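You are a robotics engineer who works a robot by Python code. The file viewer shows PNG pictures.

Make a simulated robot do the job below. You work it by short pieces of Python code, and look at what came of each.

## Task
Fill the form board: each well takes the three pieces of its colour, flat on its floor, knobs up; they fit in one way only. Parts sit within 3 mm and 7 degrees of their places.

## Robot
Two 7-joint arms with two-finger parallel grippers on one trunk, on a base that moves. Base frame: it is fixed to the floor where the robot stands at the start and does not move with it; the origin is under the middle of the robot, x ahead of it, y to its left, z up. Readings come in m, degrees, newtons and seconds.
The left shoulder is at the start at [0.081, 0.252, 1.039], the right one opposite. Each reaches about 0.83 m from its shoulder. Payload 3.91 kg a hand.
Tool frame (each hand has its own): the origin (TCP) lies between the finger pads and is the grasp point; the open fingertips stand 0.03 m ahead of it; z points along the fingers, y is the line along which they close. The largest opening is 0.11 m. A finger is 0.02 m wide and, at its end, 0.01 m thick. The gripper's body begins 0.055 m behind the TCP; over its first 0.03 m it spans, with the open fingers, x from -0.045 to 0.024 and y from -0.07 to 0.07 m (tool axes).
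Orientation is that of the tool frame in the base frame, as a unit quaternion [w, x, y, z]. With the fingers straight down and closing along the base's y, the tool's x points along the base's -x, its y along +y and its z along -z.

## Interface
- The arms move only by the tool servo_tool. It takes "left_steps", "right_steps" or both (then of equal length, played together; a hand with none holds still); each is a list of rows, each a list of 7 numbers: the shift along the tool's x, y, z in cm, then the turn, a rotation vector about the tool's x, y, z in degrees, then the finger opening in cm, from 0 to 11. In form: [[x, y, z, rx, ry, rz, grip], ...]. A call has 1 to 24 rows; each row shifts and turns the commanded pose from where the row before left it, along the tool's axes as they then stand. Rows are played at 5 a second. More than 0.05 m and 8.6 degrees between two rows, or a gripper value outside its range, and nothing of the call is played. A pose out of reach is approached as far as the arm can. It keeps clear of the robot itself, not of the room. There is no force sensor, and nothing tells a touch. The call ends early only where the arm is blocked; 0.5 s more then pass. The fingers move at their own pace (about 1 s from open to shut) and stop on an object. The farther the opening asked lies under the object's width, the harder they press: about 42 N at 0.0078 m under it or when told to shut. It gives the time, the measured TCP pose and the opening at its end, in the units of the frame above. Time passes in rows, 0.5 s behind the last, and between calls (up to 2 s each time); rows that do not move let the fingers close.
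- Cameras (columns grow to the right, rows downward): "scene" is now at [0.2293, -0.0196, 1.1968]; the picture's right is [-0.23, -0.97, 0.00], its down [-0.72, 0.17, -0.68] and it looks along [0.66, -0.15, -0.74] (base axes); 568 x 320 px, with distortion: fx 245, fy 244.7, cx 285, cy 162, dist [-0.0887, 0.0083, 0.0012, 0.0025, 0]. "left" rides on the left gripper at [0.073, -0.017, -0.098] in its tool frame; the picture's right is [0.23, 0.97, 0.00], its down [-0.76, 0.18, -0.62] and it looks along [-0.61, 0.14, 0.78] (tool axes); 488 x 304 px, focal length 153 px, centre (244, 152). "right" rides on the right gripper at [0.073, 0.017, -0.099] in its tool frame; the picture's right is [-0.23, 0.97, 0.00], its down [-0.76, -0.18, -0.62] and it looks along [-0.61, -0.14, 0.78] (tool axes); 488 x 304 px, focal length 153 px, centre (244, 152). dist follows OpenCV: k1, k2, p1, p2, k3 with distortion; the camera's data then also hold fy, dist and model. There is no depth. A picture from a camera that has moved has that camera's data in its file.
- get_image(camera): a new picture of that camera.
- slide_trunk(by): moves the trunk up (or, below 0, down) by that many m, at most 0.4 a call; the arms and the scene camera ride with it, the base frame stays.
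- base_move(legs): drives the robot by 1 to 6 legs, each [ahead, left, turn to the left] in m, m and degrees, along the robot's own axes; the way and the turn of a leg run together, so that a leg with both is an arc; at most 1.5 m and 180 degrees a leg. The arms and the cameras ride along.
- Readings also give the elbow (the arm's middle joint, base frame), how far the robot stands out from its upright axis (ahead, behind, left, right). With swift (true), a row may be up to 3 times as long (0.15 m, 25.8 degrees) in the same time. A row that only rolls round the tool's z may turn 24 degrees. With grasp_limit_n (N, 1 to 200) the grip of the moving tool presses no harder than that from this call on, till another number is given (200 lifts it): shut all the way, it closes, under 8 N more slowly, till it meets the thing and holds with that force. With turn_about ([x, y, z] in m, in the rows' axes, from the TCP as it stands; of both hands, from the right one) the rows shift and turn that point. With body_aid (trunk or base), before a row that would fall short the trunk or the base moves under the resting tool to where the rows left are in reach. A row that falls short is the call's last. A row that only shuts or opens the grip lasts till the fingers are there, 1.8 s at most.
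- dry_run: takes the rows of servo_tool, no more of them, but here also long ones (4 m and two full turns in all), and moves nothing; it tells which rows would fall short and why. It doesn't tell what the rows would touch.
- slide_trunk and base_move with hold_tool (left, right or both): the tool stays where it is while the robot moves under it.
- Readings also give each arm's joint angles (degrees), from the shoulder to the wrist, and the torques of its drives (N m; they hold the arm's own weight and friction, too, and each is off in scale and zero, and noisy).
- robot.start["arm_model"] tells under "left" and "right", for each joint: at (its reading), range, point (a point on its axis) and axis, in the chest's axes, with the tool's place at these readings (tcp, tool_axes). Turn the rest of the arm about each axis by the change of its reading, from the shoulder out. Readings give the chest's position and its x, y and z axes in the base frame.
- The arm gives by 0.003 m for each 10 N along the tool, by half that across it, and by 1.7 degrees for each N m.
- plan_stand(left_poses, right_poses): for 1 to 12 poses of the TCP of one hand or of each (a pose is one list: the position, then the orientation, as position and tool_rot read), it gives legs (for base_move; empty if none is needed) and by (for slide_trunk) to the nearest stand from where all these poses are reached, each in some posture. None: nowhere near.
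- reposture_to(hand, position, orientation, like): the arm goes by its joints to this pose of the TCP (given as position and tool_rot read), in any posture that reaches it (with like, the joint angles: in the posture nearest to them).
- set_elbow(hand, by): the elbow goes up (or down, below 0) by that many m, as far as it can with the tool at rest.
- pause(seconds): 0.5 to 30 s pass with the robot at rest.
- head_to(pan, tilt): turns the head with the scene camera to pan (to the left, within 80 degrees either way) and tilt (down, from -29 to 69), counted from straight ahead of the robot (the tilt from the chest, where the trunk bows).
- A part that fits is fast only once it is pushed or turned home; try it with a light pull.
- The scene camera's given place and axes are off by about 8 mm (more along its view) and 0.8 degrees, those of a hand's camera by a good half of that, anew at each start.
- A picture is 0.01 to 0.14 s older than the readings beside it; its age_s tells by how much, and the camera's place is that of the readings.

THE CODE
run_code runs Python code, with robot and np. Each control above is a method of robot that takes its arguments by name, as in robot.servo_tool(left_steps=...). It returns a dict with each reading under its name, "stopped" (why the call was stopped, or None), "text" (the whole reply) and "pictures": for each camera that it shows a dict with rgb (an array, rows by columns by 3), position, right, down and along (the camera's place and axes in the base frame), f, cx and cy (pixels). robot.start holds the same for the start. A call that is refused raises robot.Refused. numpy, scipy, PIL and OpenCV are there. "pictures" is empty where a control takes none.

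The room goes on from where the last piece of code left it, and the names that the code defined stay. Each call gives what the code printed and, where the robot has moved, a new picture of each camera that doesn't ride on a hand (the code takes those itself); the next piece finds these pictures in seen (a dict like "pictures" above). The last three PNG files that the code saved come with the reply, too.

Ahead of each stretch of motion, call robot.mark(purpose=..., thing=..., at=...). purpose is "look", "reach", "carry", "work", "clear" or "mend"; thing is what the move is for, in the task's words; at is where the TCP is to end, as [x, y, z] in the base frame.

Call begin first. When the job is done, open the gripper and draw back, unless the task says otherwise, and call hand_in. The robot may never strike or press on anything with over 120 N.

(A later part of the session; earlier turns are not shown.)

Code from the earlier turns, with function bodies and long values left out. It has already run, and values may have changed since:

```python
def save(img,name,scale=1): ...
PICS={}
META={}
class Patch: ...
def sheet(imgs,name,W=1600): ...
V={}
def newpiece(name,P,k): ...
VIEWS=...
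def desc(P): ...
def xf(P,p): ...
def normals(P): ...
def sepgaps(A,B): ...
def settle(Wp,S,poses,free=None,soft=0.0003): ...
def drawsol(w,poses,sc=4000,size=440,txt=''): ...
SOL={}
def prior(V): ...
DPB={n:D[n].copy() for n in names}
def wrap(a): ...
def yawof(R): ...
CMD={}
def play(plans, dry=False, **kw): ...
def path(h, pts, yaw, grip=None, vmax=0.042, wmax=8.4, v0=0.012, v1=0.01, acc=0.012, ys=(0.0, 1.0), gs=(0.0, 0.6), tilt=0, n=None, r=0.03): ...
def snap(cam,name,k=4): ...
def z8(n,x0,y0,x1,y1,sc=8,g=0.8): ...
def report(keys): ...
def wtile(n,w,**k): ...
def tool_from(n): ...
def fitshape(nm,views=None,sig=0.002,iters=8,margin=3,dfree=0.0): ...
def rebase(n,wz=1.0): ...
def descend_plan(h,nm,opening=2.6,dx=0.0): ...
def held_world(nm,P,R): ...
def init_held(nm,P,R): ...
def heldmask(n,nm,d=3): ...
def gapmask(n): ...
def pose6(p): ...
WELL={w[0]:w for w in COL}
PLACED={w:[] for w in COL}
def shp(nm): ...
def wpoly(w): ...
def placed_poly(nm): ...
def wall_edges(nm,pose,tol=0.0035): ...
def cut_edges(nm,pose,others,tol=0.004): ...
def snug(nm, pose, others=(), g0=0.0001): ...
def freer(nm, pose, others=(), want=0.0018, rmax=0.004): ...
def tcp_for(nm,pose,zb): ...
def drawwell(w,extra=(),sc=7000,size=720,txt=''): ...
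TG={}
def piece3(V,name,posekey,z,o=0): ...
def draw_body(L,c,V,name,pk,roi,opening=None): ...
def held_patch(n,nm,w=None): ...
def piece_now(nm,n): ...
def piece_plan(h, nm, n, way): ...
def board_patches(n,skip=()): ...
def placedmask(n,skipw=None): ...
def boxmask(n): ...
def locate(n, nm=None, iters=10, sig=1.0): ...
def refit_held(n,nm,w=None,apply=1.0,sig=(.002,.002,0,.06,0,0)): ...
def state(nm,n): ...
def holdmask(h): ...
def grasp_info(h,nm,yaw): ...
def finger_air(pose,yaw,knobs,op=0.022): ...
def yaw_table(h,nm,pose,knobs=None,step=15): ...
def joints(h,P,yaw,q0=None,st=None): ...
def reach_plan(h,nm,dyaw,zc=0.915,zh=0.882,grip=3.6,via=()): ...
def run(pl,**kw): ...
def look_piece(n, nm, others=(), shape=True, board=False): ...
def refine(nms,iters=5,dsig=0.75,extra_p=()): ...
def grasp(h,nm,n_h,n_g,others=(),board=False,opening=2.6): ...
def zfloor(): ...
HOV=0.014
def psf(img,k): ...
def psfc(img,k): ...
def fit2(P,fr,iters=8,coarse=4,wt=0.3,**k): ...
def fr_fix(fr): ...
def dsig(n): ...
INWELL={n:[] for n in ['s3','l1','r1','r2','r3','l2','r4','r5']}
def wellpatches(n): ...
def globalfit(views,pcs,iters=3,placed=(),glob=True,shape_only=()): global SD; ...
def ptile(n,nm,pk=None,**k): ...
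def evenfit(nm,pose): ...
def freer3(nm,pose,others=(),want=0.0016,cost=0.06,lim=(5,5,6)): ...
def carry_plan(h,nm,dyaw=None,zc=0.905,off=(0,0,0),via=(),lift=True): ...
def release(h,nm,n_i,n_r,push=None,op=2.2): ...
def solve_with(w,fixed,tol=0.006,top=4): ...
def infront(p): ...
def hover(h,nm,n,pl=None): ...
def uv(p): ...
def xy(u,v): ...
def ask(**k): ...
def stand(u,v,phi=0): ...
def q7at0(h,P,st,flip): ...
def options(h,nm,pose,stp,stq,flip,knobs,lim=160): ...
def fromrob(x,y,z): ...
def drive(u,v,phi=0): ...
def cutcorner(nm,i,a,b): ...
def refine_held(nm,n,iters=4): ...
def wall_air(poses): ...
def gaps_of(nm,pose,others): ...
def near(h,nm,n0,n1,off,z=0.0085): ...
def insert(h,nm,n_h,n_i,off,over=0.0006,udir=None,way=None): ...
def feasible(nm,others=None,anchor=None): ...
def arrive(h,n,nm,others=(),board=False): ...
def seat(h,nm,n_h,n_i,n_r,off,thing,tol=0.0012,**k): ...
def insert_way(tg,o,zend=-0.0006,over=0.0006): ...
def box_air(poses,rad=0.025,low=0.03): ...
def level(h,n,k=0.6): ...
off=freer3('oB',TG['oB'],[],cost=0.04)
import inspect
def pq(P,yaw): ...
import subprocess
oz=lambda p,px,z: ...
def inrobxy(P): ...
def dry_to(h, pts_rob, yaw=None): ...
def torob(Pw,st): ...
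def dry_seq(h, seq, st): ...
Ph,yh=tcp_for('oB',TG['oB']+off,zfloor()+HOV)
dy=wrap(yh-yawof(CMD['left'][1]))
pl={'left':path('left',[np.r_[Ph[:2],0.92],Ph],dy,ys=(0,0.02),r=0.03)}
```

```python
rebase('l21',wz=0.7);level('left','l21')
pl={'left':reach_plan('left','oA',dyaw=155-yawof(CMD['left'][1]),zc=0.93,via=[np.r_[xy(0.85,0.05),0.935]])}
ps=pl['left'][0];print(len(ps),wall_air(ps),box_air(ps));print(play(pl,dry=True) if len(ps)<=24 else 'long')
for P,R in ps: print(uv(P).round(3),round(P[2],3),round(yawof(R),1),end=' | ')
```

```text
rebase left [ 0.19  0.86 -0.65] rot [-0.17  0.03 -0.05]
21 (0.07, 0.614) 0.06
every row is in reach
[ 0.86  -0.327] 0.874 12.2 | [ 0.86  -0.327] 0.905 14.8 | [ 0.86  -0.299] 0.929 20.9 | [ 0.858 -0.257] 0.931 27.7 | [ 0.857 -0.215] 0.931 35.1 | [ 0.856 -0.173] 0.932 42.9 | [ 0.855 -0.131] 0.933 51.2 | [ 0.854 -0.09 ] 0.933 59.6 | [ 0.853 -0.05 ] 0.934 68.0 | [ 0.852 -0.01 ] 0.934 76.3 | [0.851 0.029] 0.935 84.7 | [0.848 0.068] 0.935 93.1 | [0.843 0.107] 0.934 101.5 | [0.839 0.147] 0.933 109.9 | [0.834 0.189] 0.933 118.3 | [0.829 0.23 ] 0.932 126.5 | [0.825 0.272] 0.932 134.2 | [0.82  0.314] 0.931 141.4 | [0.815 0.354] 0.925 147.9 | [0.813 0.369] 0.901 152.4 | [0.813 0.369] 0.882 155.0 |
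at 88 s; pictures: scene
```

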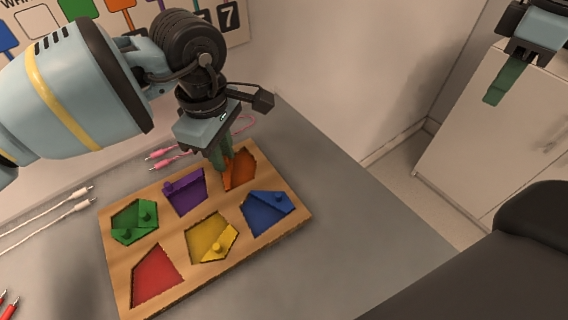

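```python
robot.mark(purpose="reach",thing="orange piece",at=[float(V['p_oA'][0]),float(V['p_oA'][1]),0.842])
run(pl)
P=arrive('left','l22','oA',others=['rA','yB','bB'])
sheet([p.view(4) for p in P if p.ok],'v.png',W=1700)
```

```text
21 rows
left at [0.8926 0.0385 0.8824] err mm [ 0.3 -0.3  0.4] deg [ 0.    0.   -0.18] w 0.0357 q [127. 104. -86. 103. -89.  97.   8.]
l22 d [ 1.48 -3.46  1.49  0.17 -0.12  0.09] rms [4.6, 5.7, 5.9, 3.8]
at 92 s; pictures: scene, b.png, v.png
```

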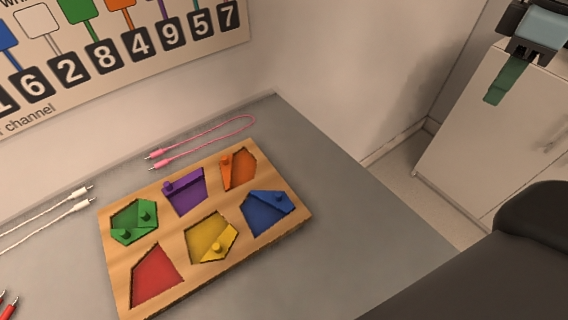

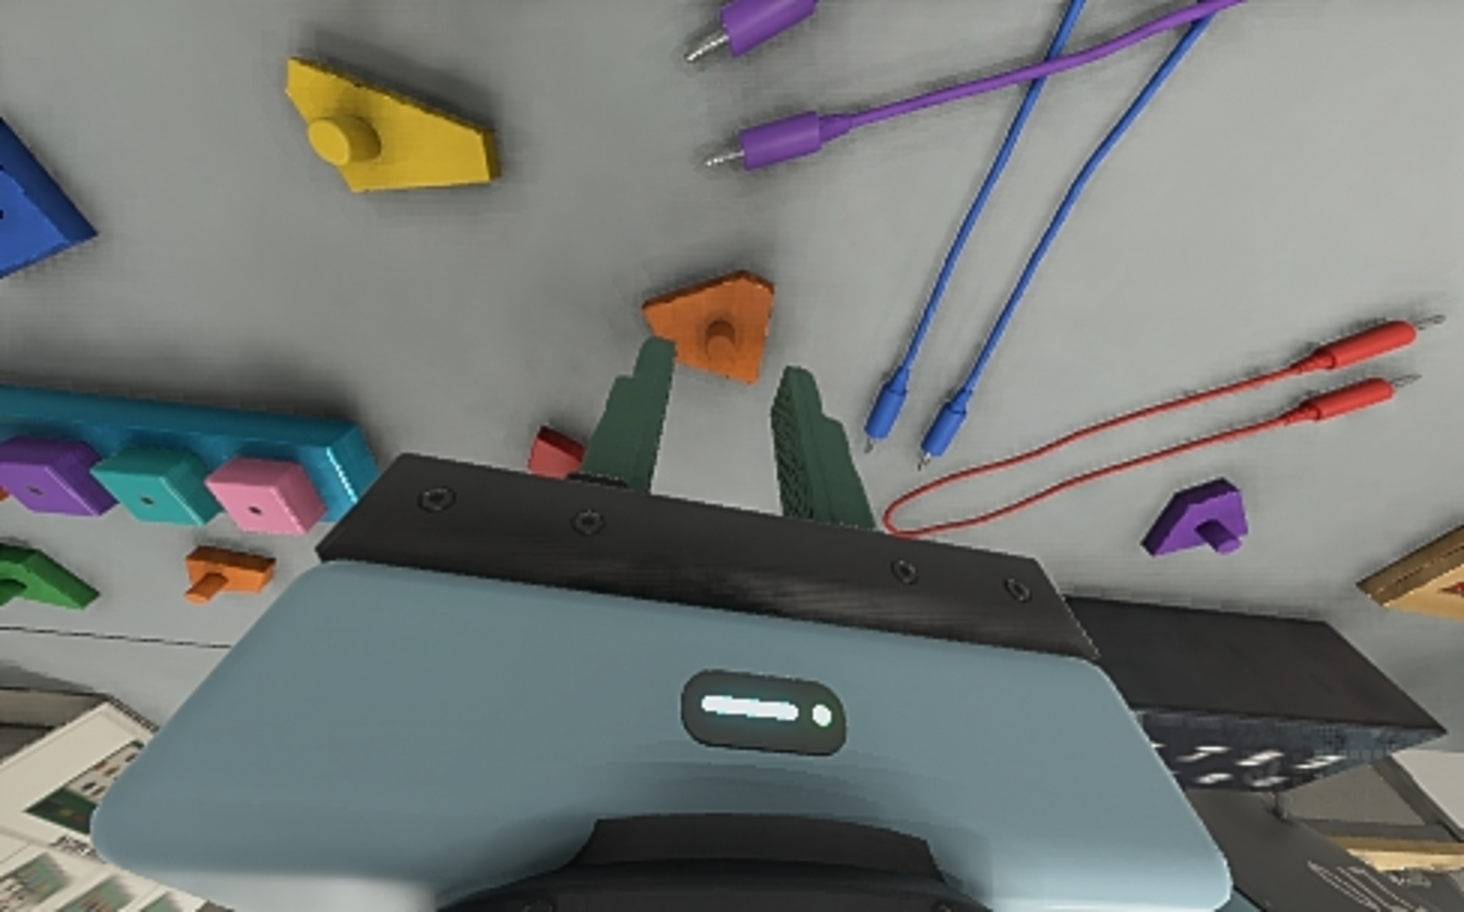

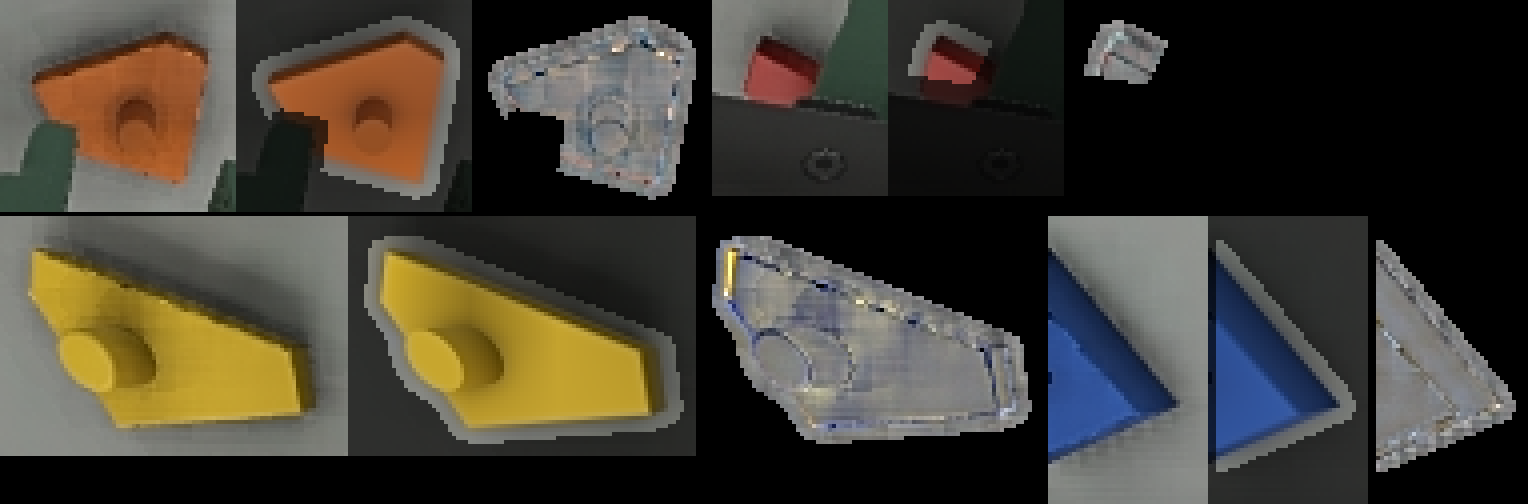

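```python
P=refine(['oA','yB','bB','rA'])
print([ (p.n,p.items[0][0],round(float(p.rms),1)) for p in P if p.ok])
im=grasp('left','oA','l22','l23',others=['yB','bB','pA'])
refine_held('oA','l23')
sheet([im,z8('l23',180,60,320,170,7)],'v.png',W=1700)
```

```text
oA <133> 39.4 <80> 42.1 <108> 13.4 <136> 43.9 <82> 24.9  A=1665 [0.8924 0.0389]
yB <100> 49.2 <101> 13.7 <103> 55.1 <103> 10.3 <134> 27.4  A=1340 [0.9817 0.1389]
bB <104> 36.9 <89> 26.2 <121> 59.0 <45> 57.8  A=1695 [0.9931 0.2834]
rA <127> 49.3 <55> 44.4 <99> 41.7 <79> 22.5  A=1358 [0.8268 0.1331]
[('l2', 'oA', 5.2), ('l4', 'oA', 5.2), ('l5', 'oA', 4.5), ('l16', 'oA', 5.1), ('l22', 'oA', 4.4), ('l1', 'yB', 5.0), ('l2', 'yB', 3.9), ('l4', 'yB', 5.2), ('l5', 'yB', 5.1), ('l22', 'yB', 5.1), ('l1', 'bB', 4.2), ('l2', 'bB', 4.9), ('l4', 'bB', 4.3), ('s1', 'bB', 11.9), ('l22', 'bB', 3.4), ('l2', 'rA', 4.2), ('l4', 'rA', 4.4), ('l16', 'rA', 4.6), ('l22', 'rA', 5.1)]
rebase left [ 1.68 -3.49  1.59] rot [ 0.31 -0.1  -0.19]
left at [0.8915 0.0413 0.8417] err mm [-0.9  2.4 -0.1] deg [ 0.11 -0.02  0.01] w 0.0111 q [123. 105. -91. 104. -90.  89.   7.]
at grip: tcp-cmd [-0.11 -0.6   1.17] seen [('piece', 5.7), ('piece', 5.5)]
held [   0.      0.     -1.17 -154.72    0.      0.  ] -> [  -0.58    0.04   -1.17 -150.26    0.      0.  ] sd [0.06 0.07 0.   0.16 0.   0.  ] rms 4.7
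held [  -0.58    0.04   -1.17 -150.26    0.      0.  ] -> [  -0.58    0.04   -1.17 -150.23    0.      0.  ] sd [0.06 0.07 0.   0.16 0.   0.  ] rms 4.7
oA <133> 39.4 <80> 42.1 <108> 13.6 <137> 43.6 <83> 24.9  A=1665 [  -0.58    0.08   -1.17 -150.21    0.      0.  ]
at 95 s; pictures: scene, v.png
```

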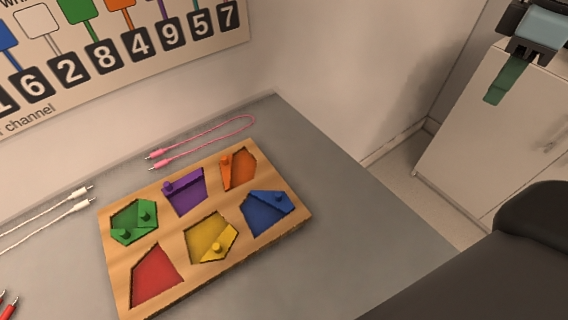

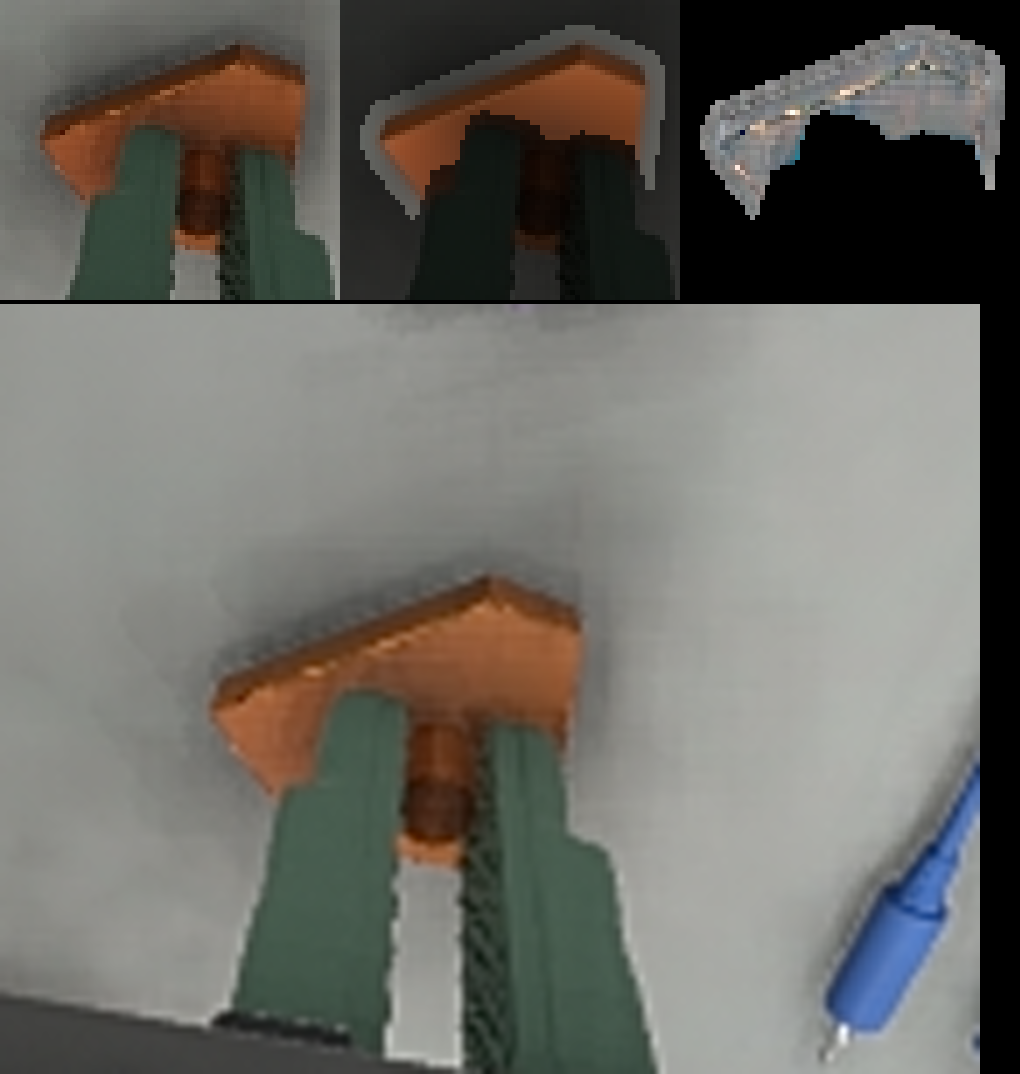

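```python
nom=evenfit('oA',SOL['orange'][0]);sn=snug('oA',nom,['oB'])
print('snug-nom',((sn-nom)*[1e3,1e3,57.3]).round(2),'gaps nom',(np.sort(gaps_of('oA',nom,['oB']))[:6]*1e3).round(2),'gaps snug',(np.sort(gaps_of('oA',sn,['oB']))[:6]*1e3).round(2))
nb=evenfit('oB',TG['oB']);print('oB from nominal',((V['p_woB'][[0,1,3]]-nb)*[1e3,1e3,57.3]).round(2))
rs=solve_with('orange',{'oA':sn,'oB':V['p_woB'][[0,1,3]]});print([round(r[1]*1e3,2) for r in rs])
im=drawwell('orange',[('oA',sn),('oC',rs[0][0][2])]);sheet([im],'v.png')
```

```text
oA g=0.58 [(14, 0.7, 0.46), (44, 0.62, 0.54), (25, 0.41, 0.75)]
snug-nom [ 0.77 -0.67 -0.78] gaps nom [0.71 0.76 0.84 0.92 1.   1.05] gaps snug [0.1  0.1  0.1  0.71 0.78 1.12]
oB g=0.64 [(64, 0.64, 0.65), (8, 0.62, 0.67), (32, 0.65, 0.64)]
oB from nominal [0.62 0.39 0.26]
[-0.79, -0.79, -0.79, -0.79]
Traceback (most recent call last):
  File "code92", line 5, in <module>
    im=drawwell('orange',[('oA',sn),('oC',rs[0][0][2])]);sheet([im],'v.png')
ValueError: not enough values to unpack (expected 3, got 2)
at 95 s; pictures: none, as the robot has not moved
```

```python
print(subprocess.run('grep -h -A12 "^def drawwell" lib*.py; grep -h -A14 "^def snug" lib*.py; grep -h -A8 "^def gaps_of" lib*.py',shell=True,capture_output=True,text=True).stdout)
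im=drawwell('orange',[('oA',sn,(255,0,0)),('oC',rs[0][0][2],(0,0,255))]);sheet([im],'v.png')
```

```text
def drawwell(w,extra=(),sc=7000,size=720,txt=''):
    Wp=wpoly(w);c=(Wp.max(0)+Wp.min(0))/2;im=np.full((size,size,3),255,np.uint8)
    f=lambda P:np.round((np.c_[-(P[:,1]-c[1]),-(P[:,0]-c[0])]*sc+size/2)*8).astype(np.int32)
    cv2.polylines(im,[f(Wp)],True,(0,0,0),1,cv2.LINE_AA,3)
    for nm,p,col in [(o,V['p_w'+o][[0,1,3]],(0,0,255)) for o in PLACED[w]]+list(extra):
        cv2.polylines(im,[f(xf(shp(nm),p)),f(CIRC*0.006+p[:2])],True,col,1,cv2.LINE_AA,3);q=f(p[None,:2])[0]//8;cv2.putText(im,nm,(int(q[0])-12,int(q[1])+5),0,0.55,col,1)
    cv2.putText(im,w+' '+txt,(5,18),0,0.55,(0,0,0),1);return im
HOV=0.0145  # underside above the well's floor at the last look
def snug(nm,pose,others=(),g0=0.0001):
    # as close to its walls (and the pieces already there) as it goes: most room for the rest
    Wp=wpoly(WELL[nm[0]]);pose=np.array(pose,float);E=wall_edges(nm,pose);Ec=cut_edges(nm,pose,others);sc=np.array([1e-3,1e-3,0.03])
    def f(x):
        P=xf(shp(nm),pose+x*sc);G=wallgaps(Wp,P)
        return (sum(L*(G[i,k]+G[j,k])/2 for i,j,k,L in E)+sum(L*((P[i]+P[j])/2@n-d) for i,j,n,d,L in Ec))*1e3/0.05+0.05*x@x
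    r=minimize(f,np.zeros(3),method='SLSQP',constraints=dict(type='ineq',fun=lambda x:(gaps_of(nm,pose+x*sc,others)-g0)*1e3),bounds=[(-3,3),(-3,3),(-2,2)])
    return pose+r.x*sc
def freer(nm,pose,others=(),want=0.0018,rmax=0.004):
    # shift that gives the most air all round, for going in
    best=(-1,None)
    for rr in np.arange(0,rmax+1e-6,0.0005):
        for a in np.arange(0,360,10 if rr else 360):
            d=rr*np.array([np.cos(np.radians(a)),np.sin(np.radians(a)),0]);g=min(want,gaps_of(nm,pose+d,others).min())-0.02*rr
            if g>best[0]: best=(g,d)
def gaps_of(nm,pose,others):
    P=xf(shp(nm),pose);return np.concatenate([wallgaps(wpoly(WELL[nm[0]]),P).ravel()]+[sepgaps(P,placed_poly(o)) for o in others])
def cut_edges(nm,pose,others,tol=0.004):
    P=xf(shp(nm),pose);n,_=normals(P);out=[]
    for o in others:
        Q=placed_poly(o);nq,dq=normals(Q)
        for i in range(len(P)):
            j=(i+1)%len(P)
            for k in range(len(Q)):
at 95 s; pictures: v.png
```

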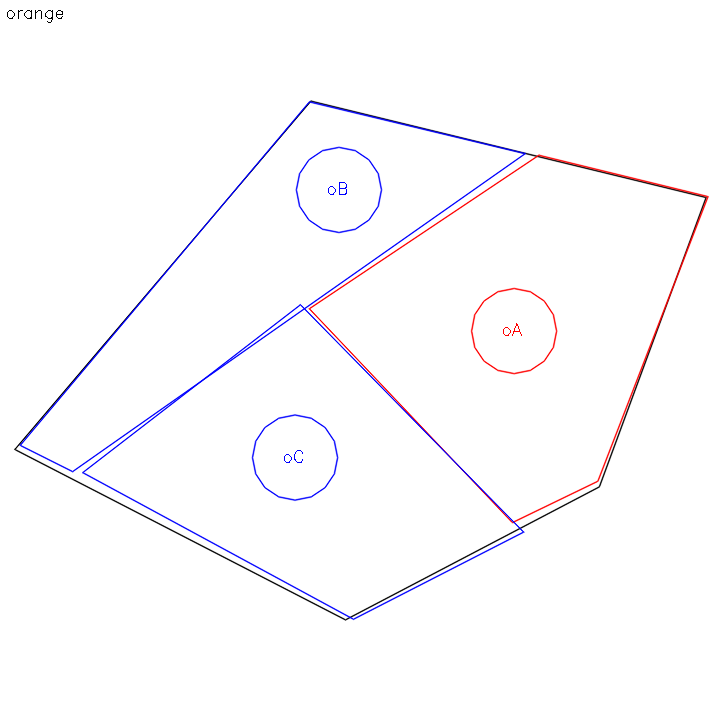

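```python
TG['oA']=sn;off=freer3('oA',sn,['oB'])
rebase('l23',wz=0.7)
pl={'left':carry_plan('left','oA',off=off,zc=0.925,via=[np.r_[xy(0.84,0.05),0.935]])}
ps=pl['left'][0];print(len(ps),wall_air(ps),box_air(ps,rad=0.04,low=0.043),yawof(ps[-1][1]),finger_air(sn,yawof(ps[-1][1]),[V['p_woB'][:2]]))
robot.mark(purpose="carry",thing="orange piece",at=[float(TG['oA'][0]),float(TG['oA'][1]),0.853])
P=hover('left','oA','l24',pl)
```

```text
oA entry offset [-1.06  1.74] 1.2 air along the way [1.01, 0.69, 0.39, 0.1]
rebase left [-0.11 -0.6   1.17] rot [ 0.3  -0.04 -0.09]
23 (0.075, 0.614) 0.056 34.631263616868786 0.014312006907818855
23 rows
left at [ 0.6572 -0.6462  0.8664] err mm [ 2.6  2.1 -2.6] deg [-0.03  0.11  0.17] w 0.0111 q [124.  -2. -87.  74. -90.  93. -36.]
l24 d [ 0.47  2.06 -1.42 -0.14 -0.03  0.02] sd [0.1  0.09 0.11 0.03 0.03 0.02] rms ['p4.7', 'o4.8', 'r5.1', 'y6.8', 'b5.2', 'b4.9']
held [  -0.58    0.08   -1.17 -150.21    0.      0.  ] -> [  -0.79   -0.01   -1.17 -150.82    0.      0.  ] sd [0.06 0.08 0.   0.19 0.   0.  ] rms 4.9
oA from target mm [0.76 4.46] deg 1.38 above floor 11.43 tilt [0.02 0.14] gaps [-1.98 -1.94 -0.11  0.48  3.89] tcp-cmd [ 1.84  2.82 -2.57]
at 100 s; pictures: scene, v.png, b.png
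```

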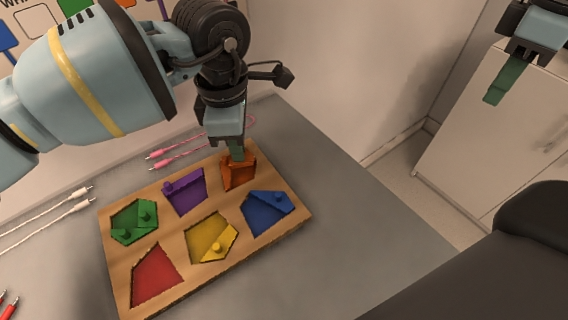

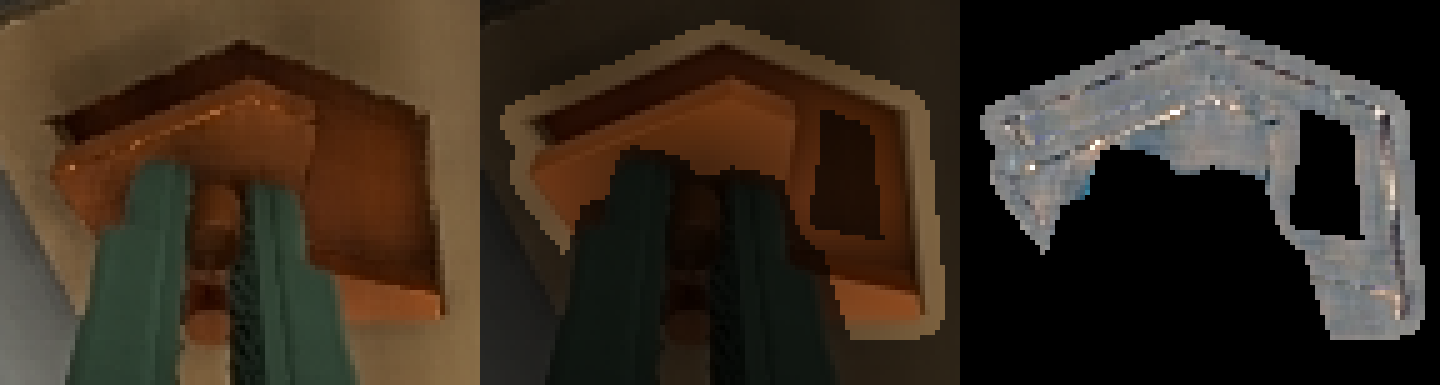

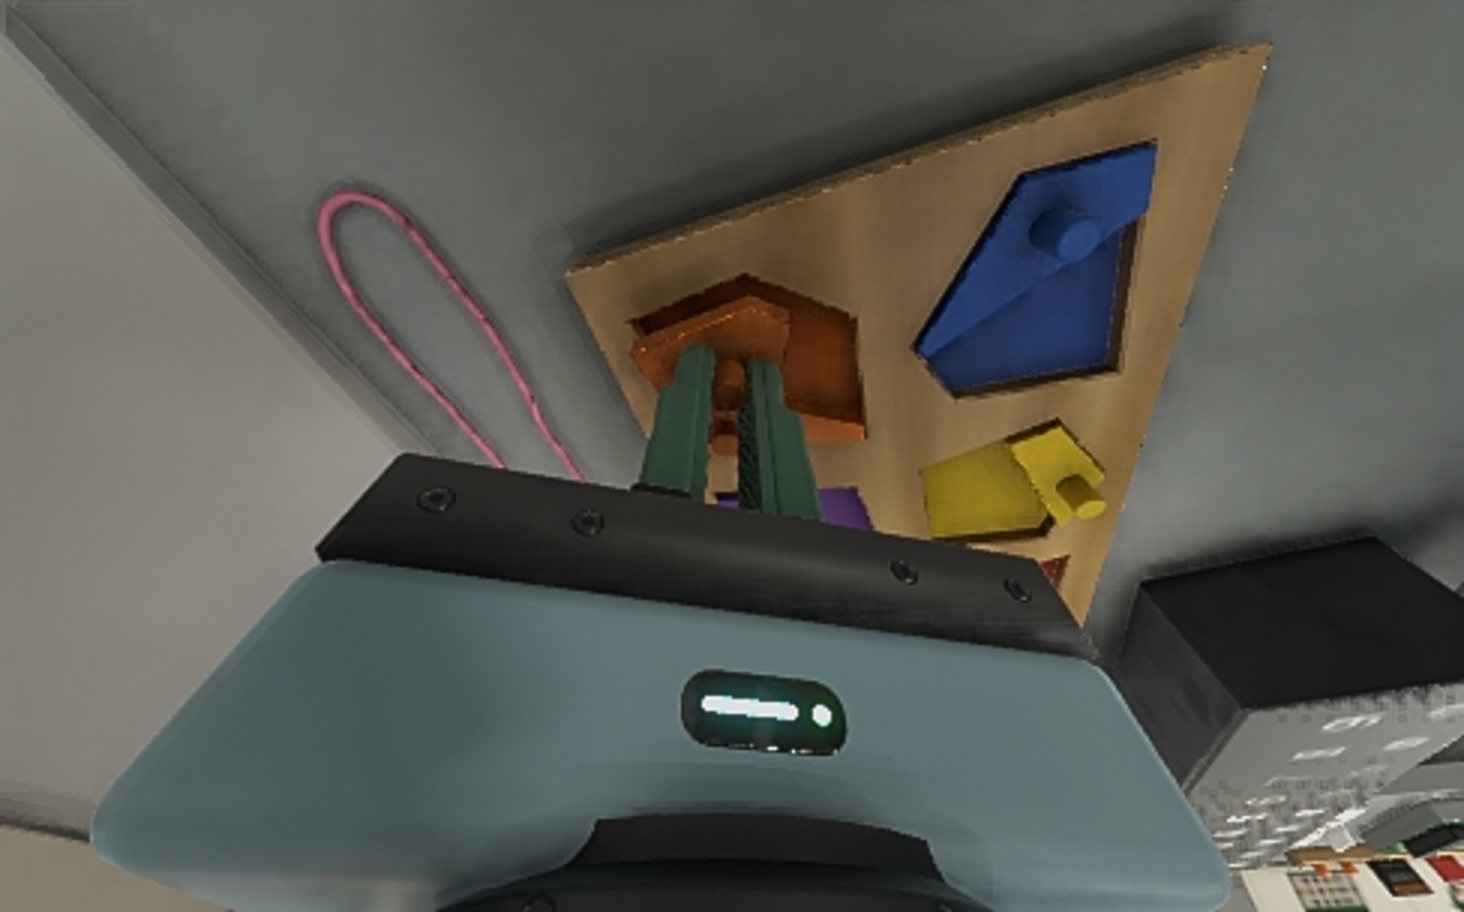

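```python
def step(h,nm,n0,n1,way):
    play({h:piece_plan(h,nm,n0,way)})
    snap(h,n1);INWELL[n1]=sum(PLACED.values(),[])
    P_=tool_from(n0)[0]+CMD[h][0]-META[n0]['cmd'][h][0];V['d_'+n1][:3]+=P_-tool_from(n1)[0];DPB[n1][:3]=V['d_'+n1][:3]
    locate(n1,nm);im=refit_held(n1,nm,WELL[nm[0]],apply=0);r=state(nm,n1);sheet([im,z8(n1,180,60,340,170,8)],'v.png',W=1700);return r
step('left','oA','l24','l25',[(TG['oA']+off,0.0115)])
```

```text
left at [ 0.6558 -0.6493  0.8666] err mm [ 3.1  1.7 -2.4] deg [-0.03  0.11  0.46] w 0.0111 q [124.  -3. -87.  73. -90.  93. -36.]
l25 d [ 0.49  0.23  0.23 -0.17 -0.04  0.05] sd [0.09 0.09 0.11 0.03 0.03 0.02] rms ['p4.9', 'o5.4', 'r5.6', 'y7.4', 'b5.5', 'b4.9']
held [  -0.58    0.08   -1.17 -150.21    0.      0.  ] -> [  -0.77   -0.03   -1.17 -150.83    0.      0.  ] sd [0.06 0.08 0.   0.19 0.   0.  ] rms 5.2
oA from target mm [-0.57  1.69] deg 1.48 above floor 11.61 tilt [0.06 0.15] gaps [0.49 0.67 0.78 1.13 1.43] tcp-cmd [ 2.36  2.78 -2.47]
at 100 s; pictures: scene, v.png
```

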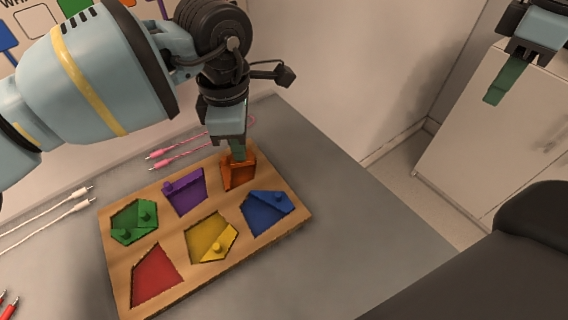

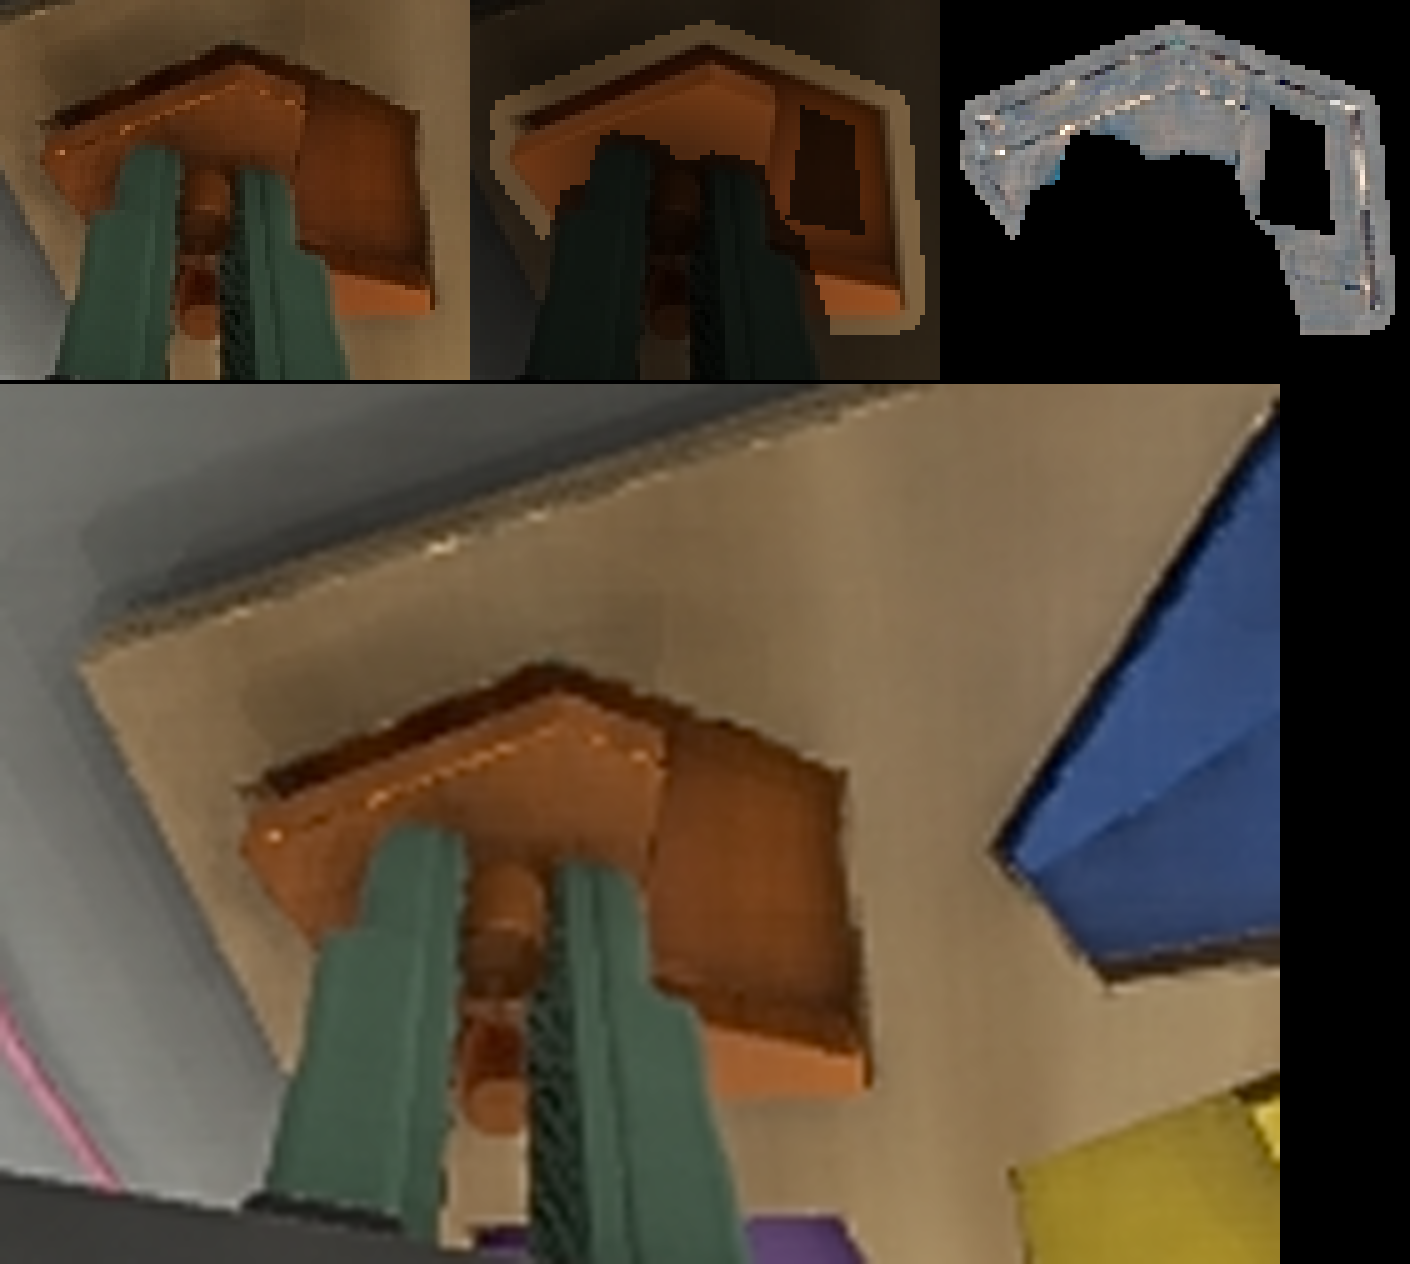

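```python
ok=seat('left','oA','l25','l26','l27',off,'orange piece')
```

```text
left at [ 0.6554 -0.6509  0.8555] err mm [ 1.8  2.3 -1.3] deg [0.11 0.03 0.27] w 0.0111 q [123.  -3. -88.  72. -91.  92. -37.]
l26 d [-0.47  1.06  1.2  -0.22  0.02  0.2 ] sd [0.09 0.07 0.1  0.03 0.03 0.02] rms ['p3.7', 'o4.8', 'r5.7', 'y7.5', 'b5.5', 'b5.1']
held [  -0.58    0.08   -1.17 -150.21    0.      0.  ] -> [  -0.71    0.29   -1.17 -149.23    0.      0.  ] sd [0.07 0.09 0.   0.15 0.   0.  ] rms 4.6
oA from target mm [-0.34  0.36] deg -0.01 above floor 0.37 tilt [-0.    0.09] gaps [0.31 0.51 0.52 0.77 0.99] tcp-cmd [ 1.66  3.6  -1.5 ]
left at [ 0.6555 -0.651   0.8543] err mm [ 1.9  2.2 -2.5] deg [0.11 0.03 0.27] w 0.0218 q [123.  -4. -88.  72. -91.  92. -37.]
l27 d [-0.18 -0.41 -1.34 -0.12  0.1   0.17] sd [0.09 0.07 0.1  0.03 0.03 0.02] rms ['o5.3', 'r8.6', 'y9.5', 'b7.1', 'b6.7']
let go: moved [ 0.09 -0.05  0.    0.29  0.    0.  ] from target [-0.25  0.31] 0.27 gaps [0.31 0.43 0.43 0.84 0.9  1.05] tcp moved [-0.54 -0.47 -1.55]
at 102 s; pictures: scene, v.png
```

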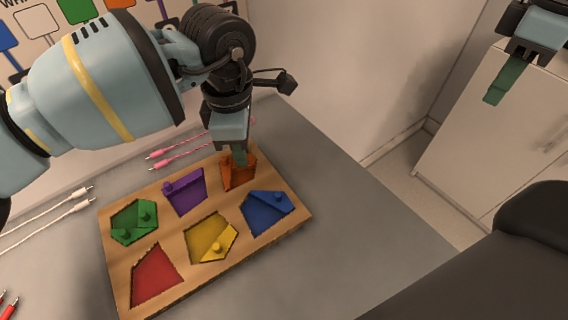

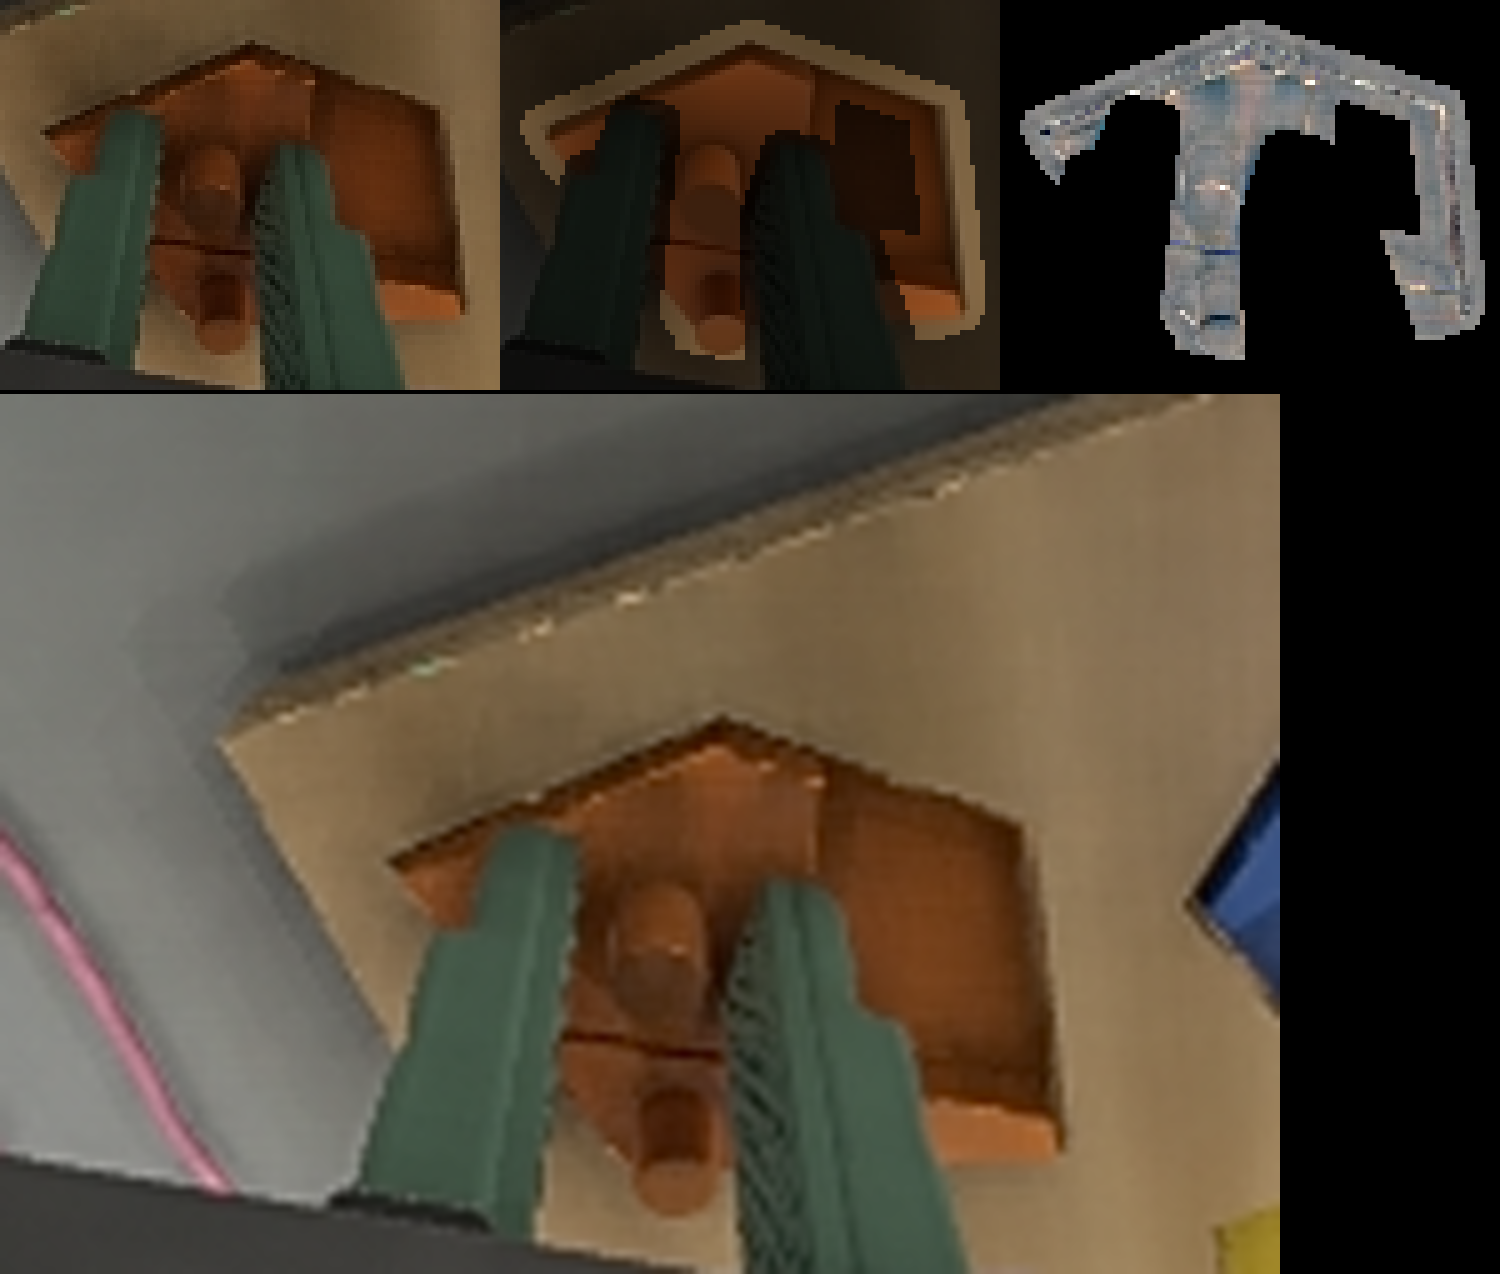

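```python
def clip(P,n,d):
    out=[]
    for i in range(len(P)):
        a,b=P[i],P[(i+1)%len(P)];fa,fb=a@n-d,b@n-d
        if fa<=0: out.append(a)
        if fa*fb<0: out.append(a+(b-a)*fa/(fa-fb))
    return np.array(out)
def clean(P,tol=0.002):
    return np.array([P[i] for i in range(len(P)) if np.linalg.norm(P[i]-P[i-1])>tol])
def nominal(nm): 
    return evenfit(nm,V['p_w'+nm][[0,1,3]])
def rest_poly(w,poses,gw=0.0006,gc=0.0012,inside=None):
    # region left in the well by pieces at the given poses
    R_=offs(wpoly(w),-gw)
    for o,p in poses.items():
        Q=xf(shp(o),p);n,d=normals(Q);k=np.argmax(n@inside-d);R_=clip(R_,-n[k],-(d[k]+gc))
    return R_
nA,nB=nominal('oA'),nominal('oB')
QA,QB=xf(shp('oA'),nA),xf(shp('oB'),nB)
print('gap A-B nominal',(np.sort(sepgaps(QA,QB))[:4]*1e3).round(2))
R_=rest_poly('orange',{'oA':nA,'oB':nB},inside=SOL['orange'][2][:2]);print(desc(R_.ravel()))
print('rough',desc(V['s_oC']))
R0_=rest_poly('orange',{o:V['p_w'+o][[0,1,3]] for o in ('oA','oB')},gw=0,gc=0,inside=SOL['orange'][2][:2]);print('room',desc(R0_.ravel()))
yaw_table('left','oC',SOL['orange'][2])
```

```text
oA g=0.58 [(14, 0.7, 0.46), (44, 0.62, 0.54), (25, 0.41, 0.75)]
oB g=0.64 [(64, 0.64, 0.65), (8, 0.62, 0.67), (32, 0.65, 0.64)]
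gap A-B nominal [ 0.3   0.49 18.91 41.84]
<62> 42.3 <125> 25.4 <73> 41.1 <99> 38.3  A=1217
rough <124> 27.3 <73> 45.5 <97> 39.3 <66> 44.0  A=1382
room <62> 44.9 <125> 27.6 <74> 43.8 <99> 41.6  A=1408
oC turn -13.1 now 33.0
-180:0.47/9  -165:0.96/6  -150:1.02/8  -135:1.02/9  -120:1.03/7  -105:1.09/7  -90:1.26/10  -75:1.17/11  -60:0.75/9  -45:0.54/11  -30:0.47/16  -15:0.46/14  0:0.46/9  15:0.49/6  30:1.04/8  45:1.17/9  60:1.29/7  75:1.33/7  90:0.88/10  105:0.79/11  120:0.76/9  135:0.77/11  150:0.83/16  165:0.55/14
at 102 s; pictures: none, as the robot has not moved
```

```python
HOV=0.016
rebase('l27',wz=0.7);level('left','l27')
pl={'left':reach_plan('left','oC',dyaw=176-yawof(CMD['left'][1]),zc=0.925,via=[np.r_[xy(0.83,0.05),0.935],np.r_[xy(0.76,0.42),0.935]])}
ps=pl['left'][0];print(len(ps),wall_air(ps),box_air(ps))
def dry_all(pl):
    # whole path at once, thinned to 24 long rows
    out={}
    for h,(ps,gs) in pl.items():
        idx=np.unique(np.round(np.linspace(0,len(ps)-1,min(24,len(ps)))).astype(int));out[h]=([ps[i] for i in idx],[gs[i] for i in idx])
    return play(out,dry=True)
t=dry_all(pl);print(t)
if t.startswith('every'):
    robot.mark(purpose="reach",thing="orange piece",at=[float(V['p_oC'][0]),float(V['p_oC'][1]),0.842])
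    run(pl)
    snap('left','l28');save(PICS['l28']['rgb'],'b.png',3)
```

```text
rebase left [ 1.12  3.13 -3.04] rot [-0.    0.07  0.46]
30 (0.078, 0.319) 0.089
every row is in reach
24 rows
left at [0.8389 0.2154 0.9324] err mm [ 2.9 -2.2  1.3] deg [-0.22  0.06 -0.01] w 0.0358 q [116. 120. -73.  88. -86. 100. -24.]
6 rows
left at [0.8002 0.3922 0.8838] err mm [ 5.  -1.   1.8] deg [ 0.    0.11 -0.24] w 0.0358 q [116. 115. -82.  48. -89.  93. -38.]
at 109 s; pictures: scene, b.png
```

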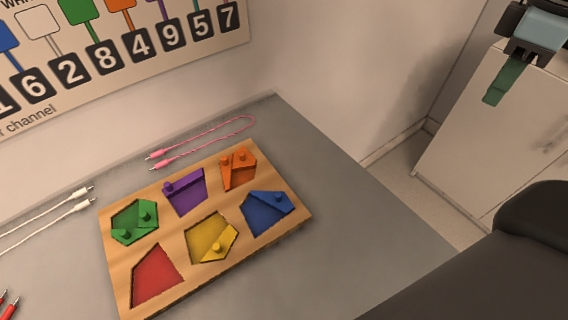

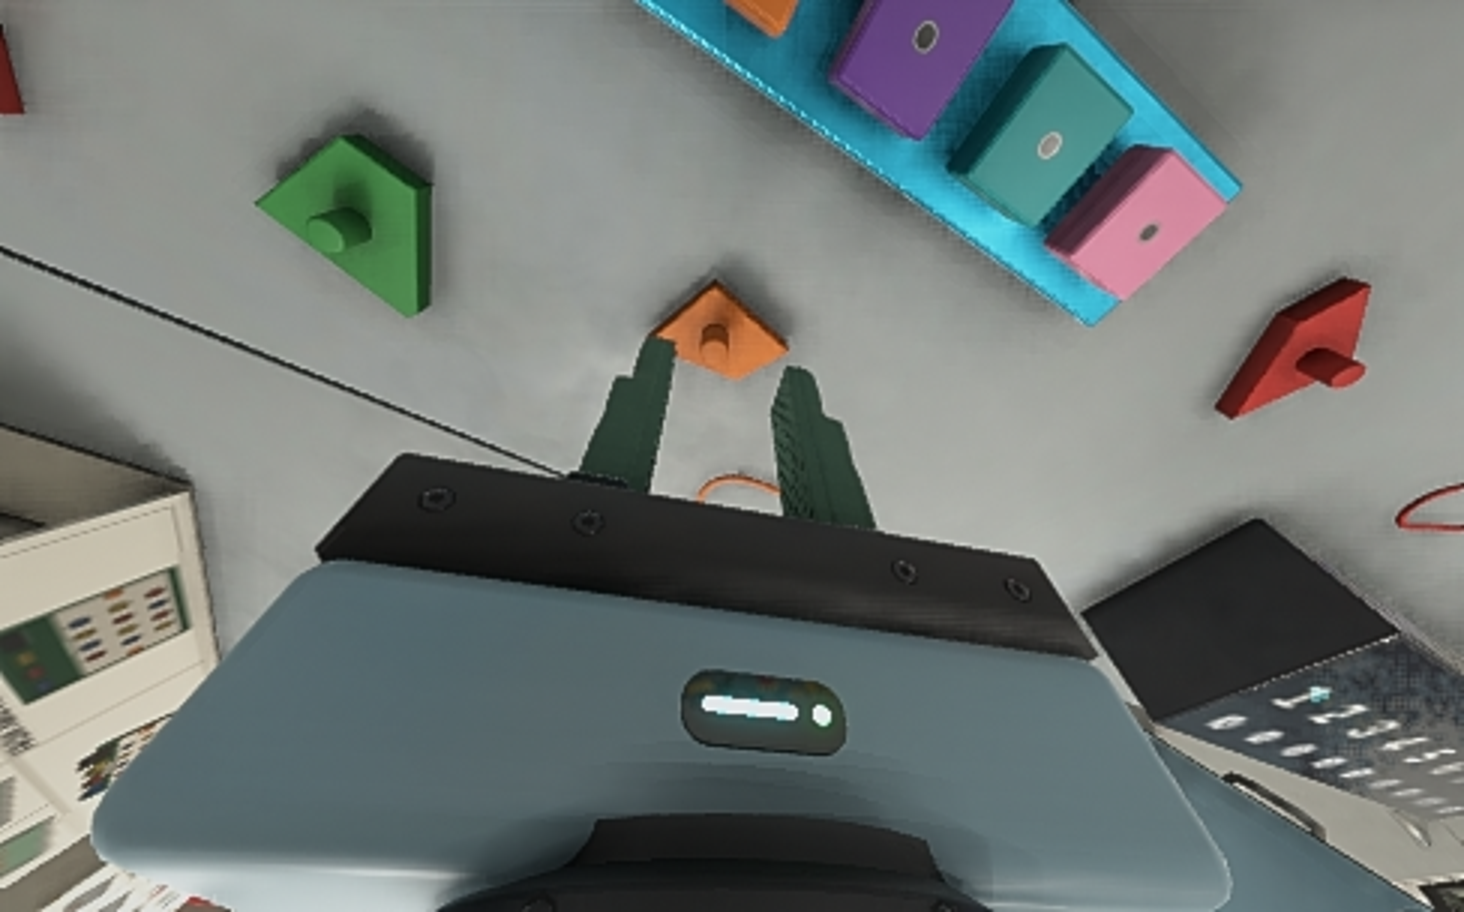

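```python
n='l28';h='left'
INWELL[n]=sum(PLACED.values(),[]);d=CMD[h][0]-tool_from(n)[0];V['d_'+n][:3]+=0.3*d;DPB[n][:3]=V['d_'+n][:3]
P=look_piece(n,'rA',[])
print(VIEWS['gC'],VIEWS['oC'],desc(V['s_gC']))
sheet([ptile(n,'oC'),ptile(n,'gC'),ptile(n,'rA')],'v.png',W=1700)
```

```text
l28 d [ 2.67 -3.06  1.13 -0.09 -0.06  0.14] rms [4.6]
['s0', 's1'] ['s0', 's1', 's2', 'r0'] <66> 49.9 <108> 25.7 <112> 44.8 <74> 58.7  A=1869
at 109 s; pictures: v.png
```

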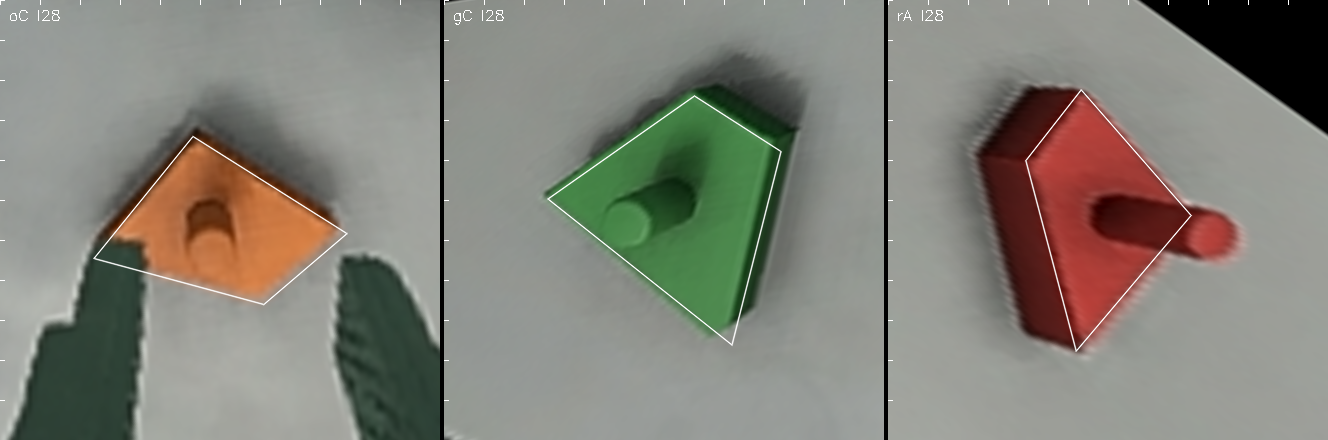

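```python
for o in ('oC','gC'):
    VIEWS[o]=['l28'];PP=fitshape(o,sig=0.003,margin=4);PP=fitshape(o);print(o,desc(V['s_'+o]),V['p_'+o][:2],PP[0].rms)
ims=[]
for n in ('l1','l2','l4','l16','l17','l22','l23'):
    for o in ('oC','gC'):
        p=Patch(n,'piece',items=[(o,'p_'+o)])
        if infront(p): ims.append(ptile(n,o))
sheet(ims,'v.png',W=1800)
sheet([Patch('l28','piece',items=[(o,'p_'+o)]).view(5) for o in ()]+[p.view(5) for o in ('oC','gC') for p in fitshape(o,iters=1)],'a.png',W=1700)
```

```text
oC <124> 26.5 <74> 41.9 <100> 39.4 <62> 43.7  A=1295 [0.7952 0.3934] 6.846226147909119
gC <64> 52.9 <108> 24.0 <114> 45.4 <75> 59.2  A=1900 [0.8169 0.5285] 7.1091427028684855
at 109 s; pictures: v.png, a.png
```

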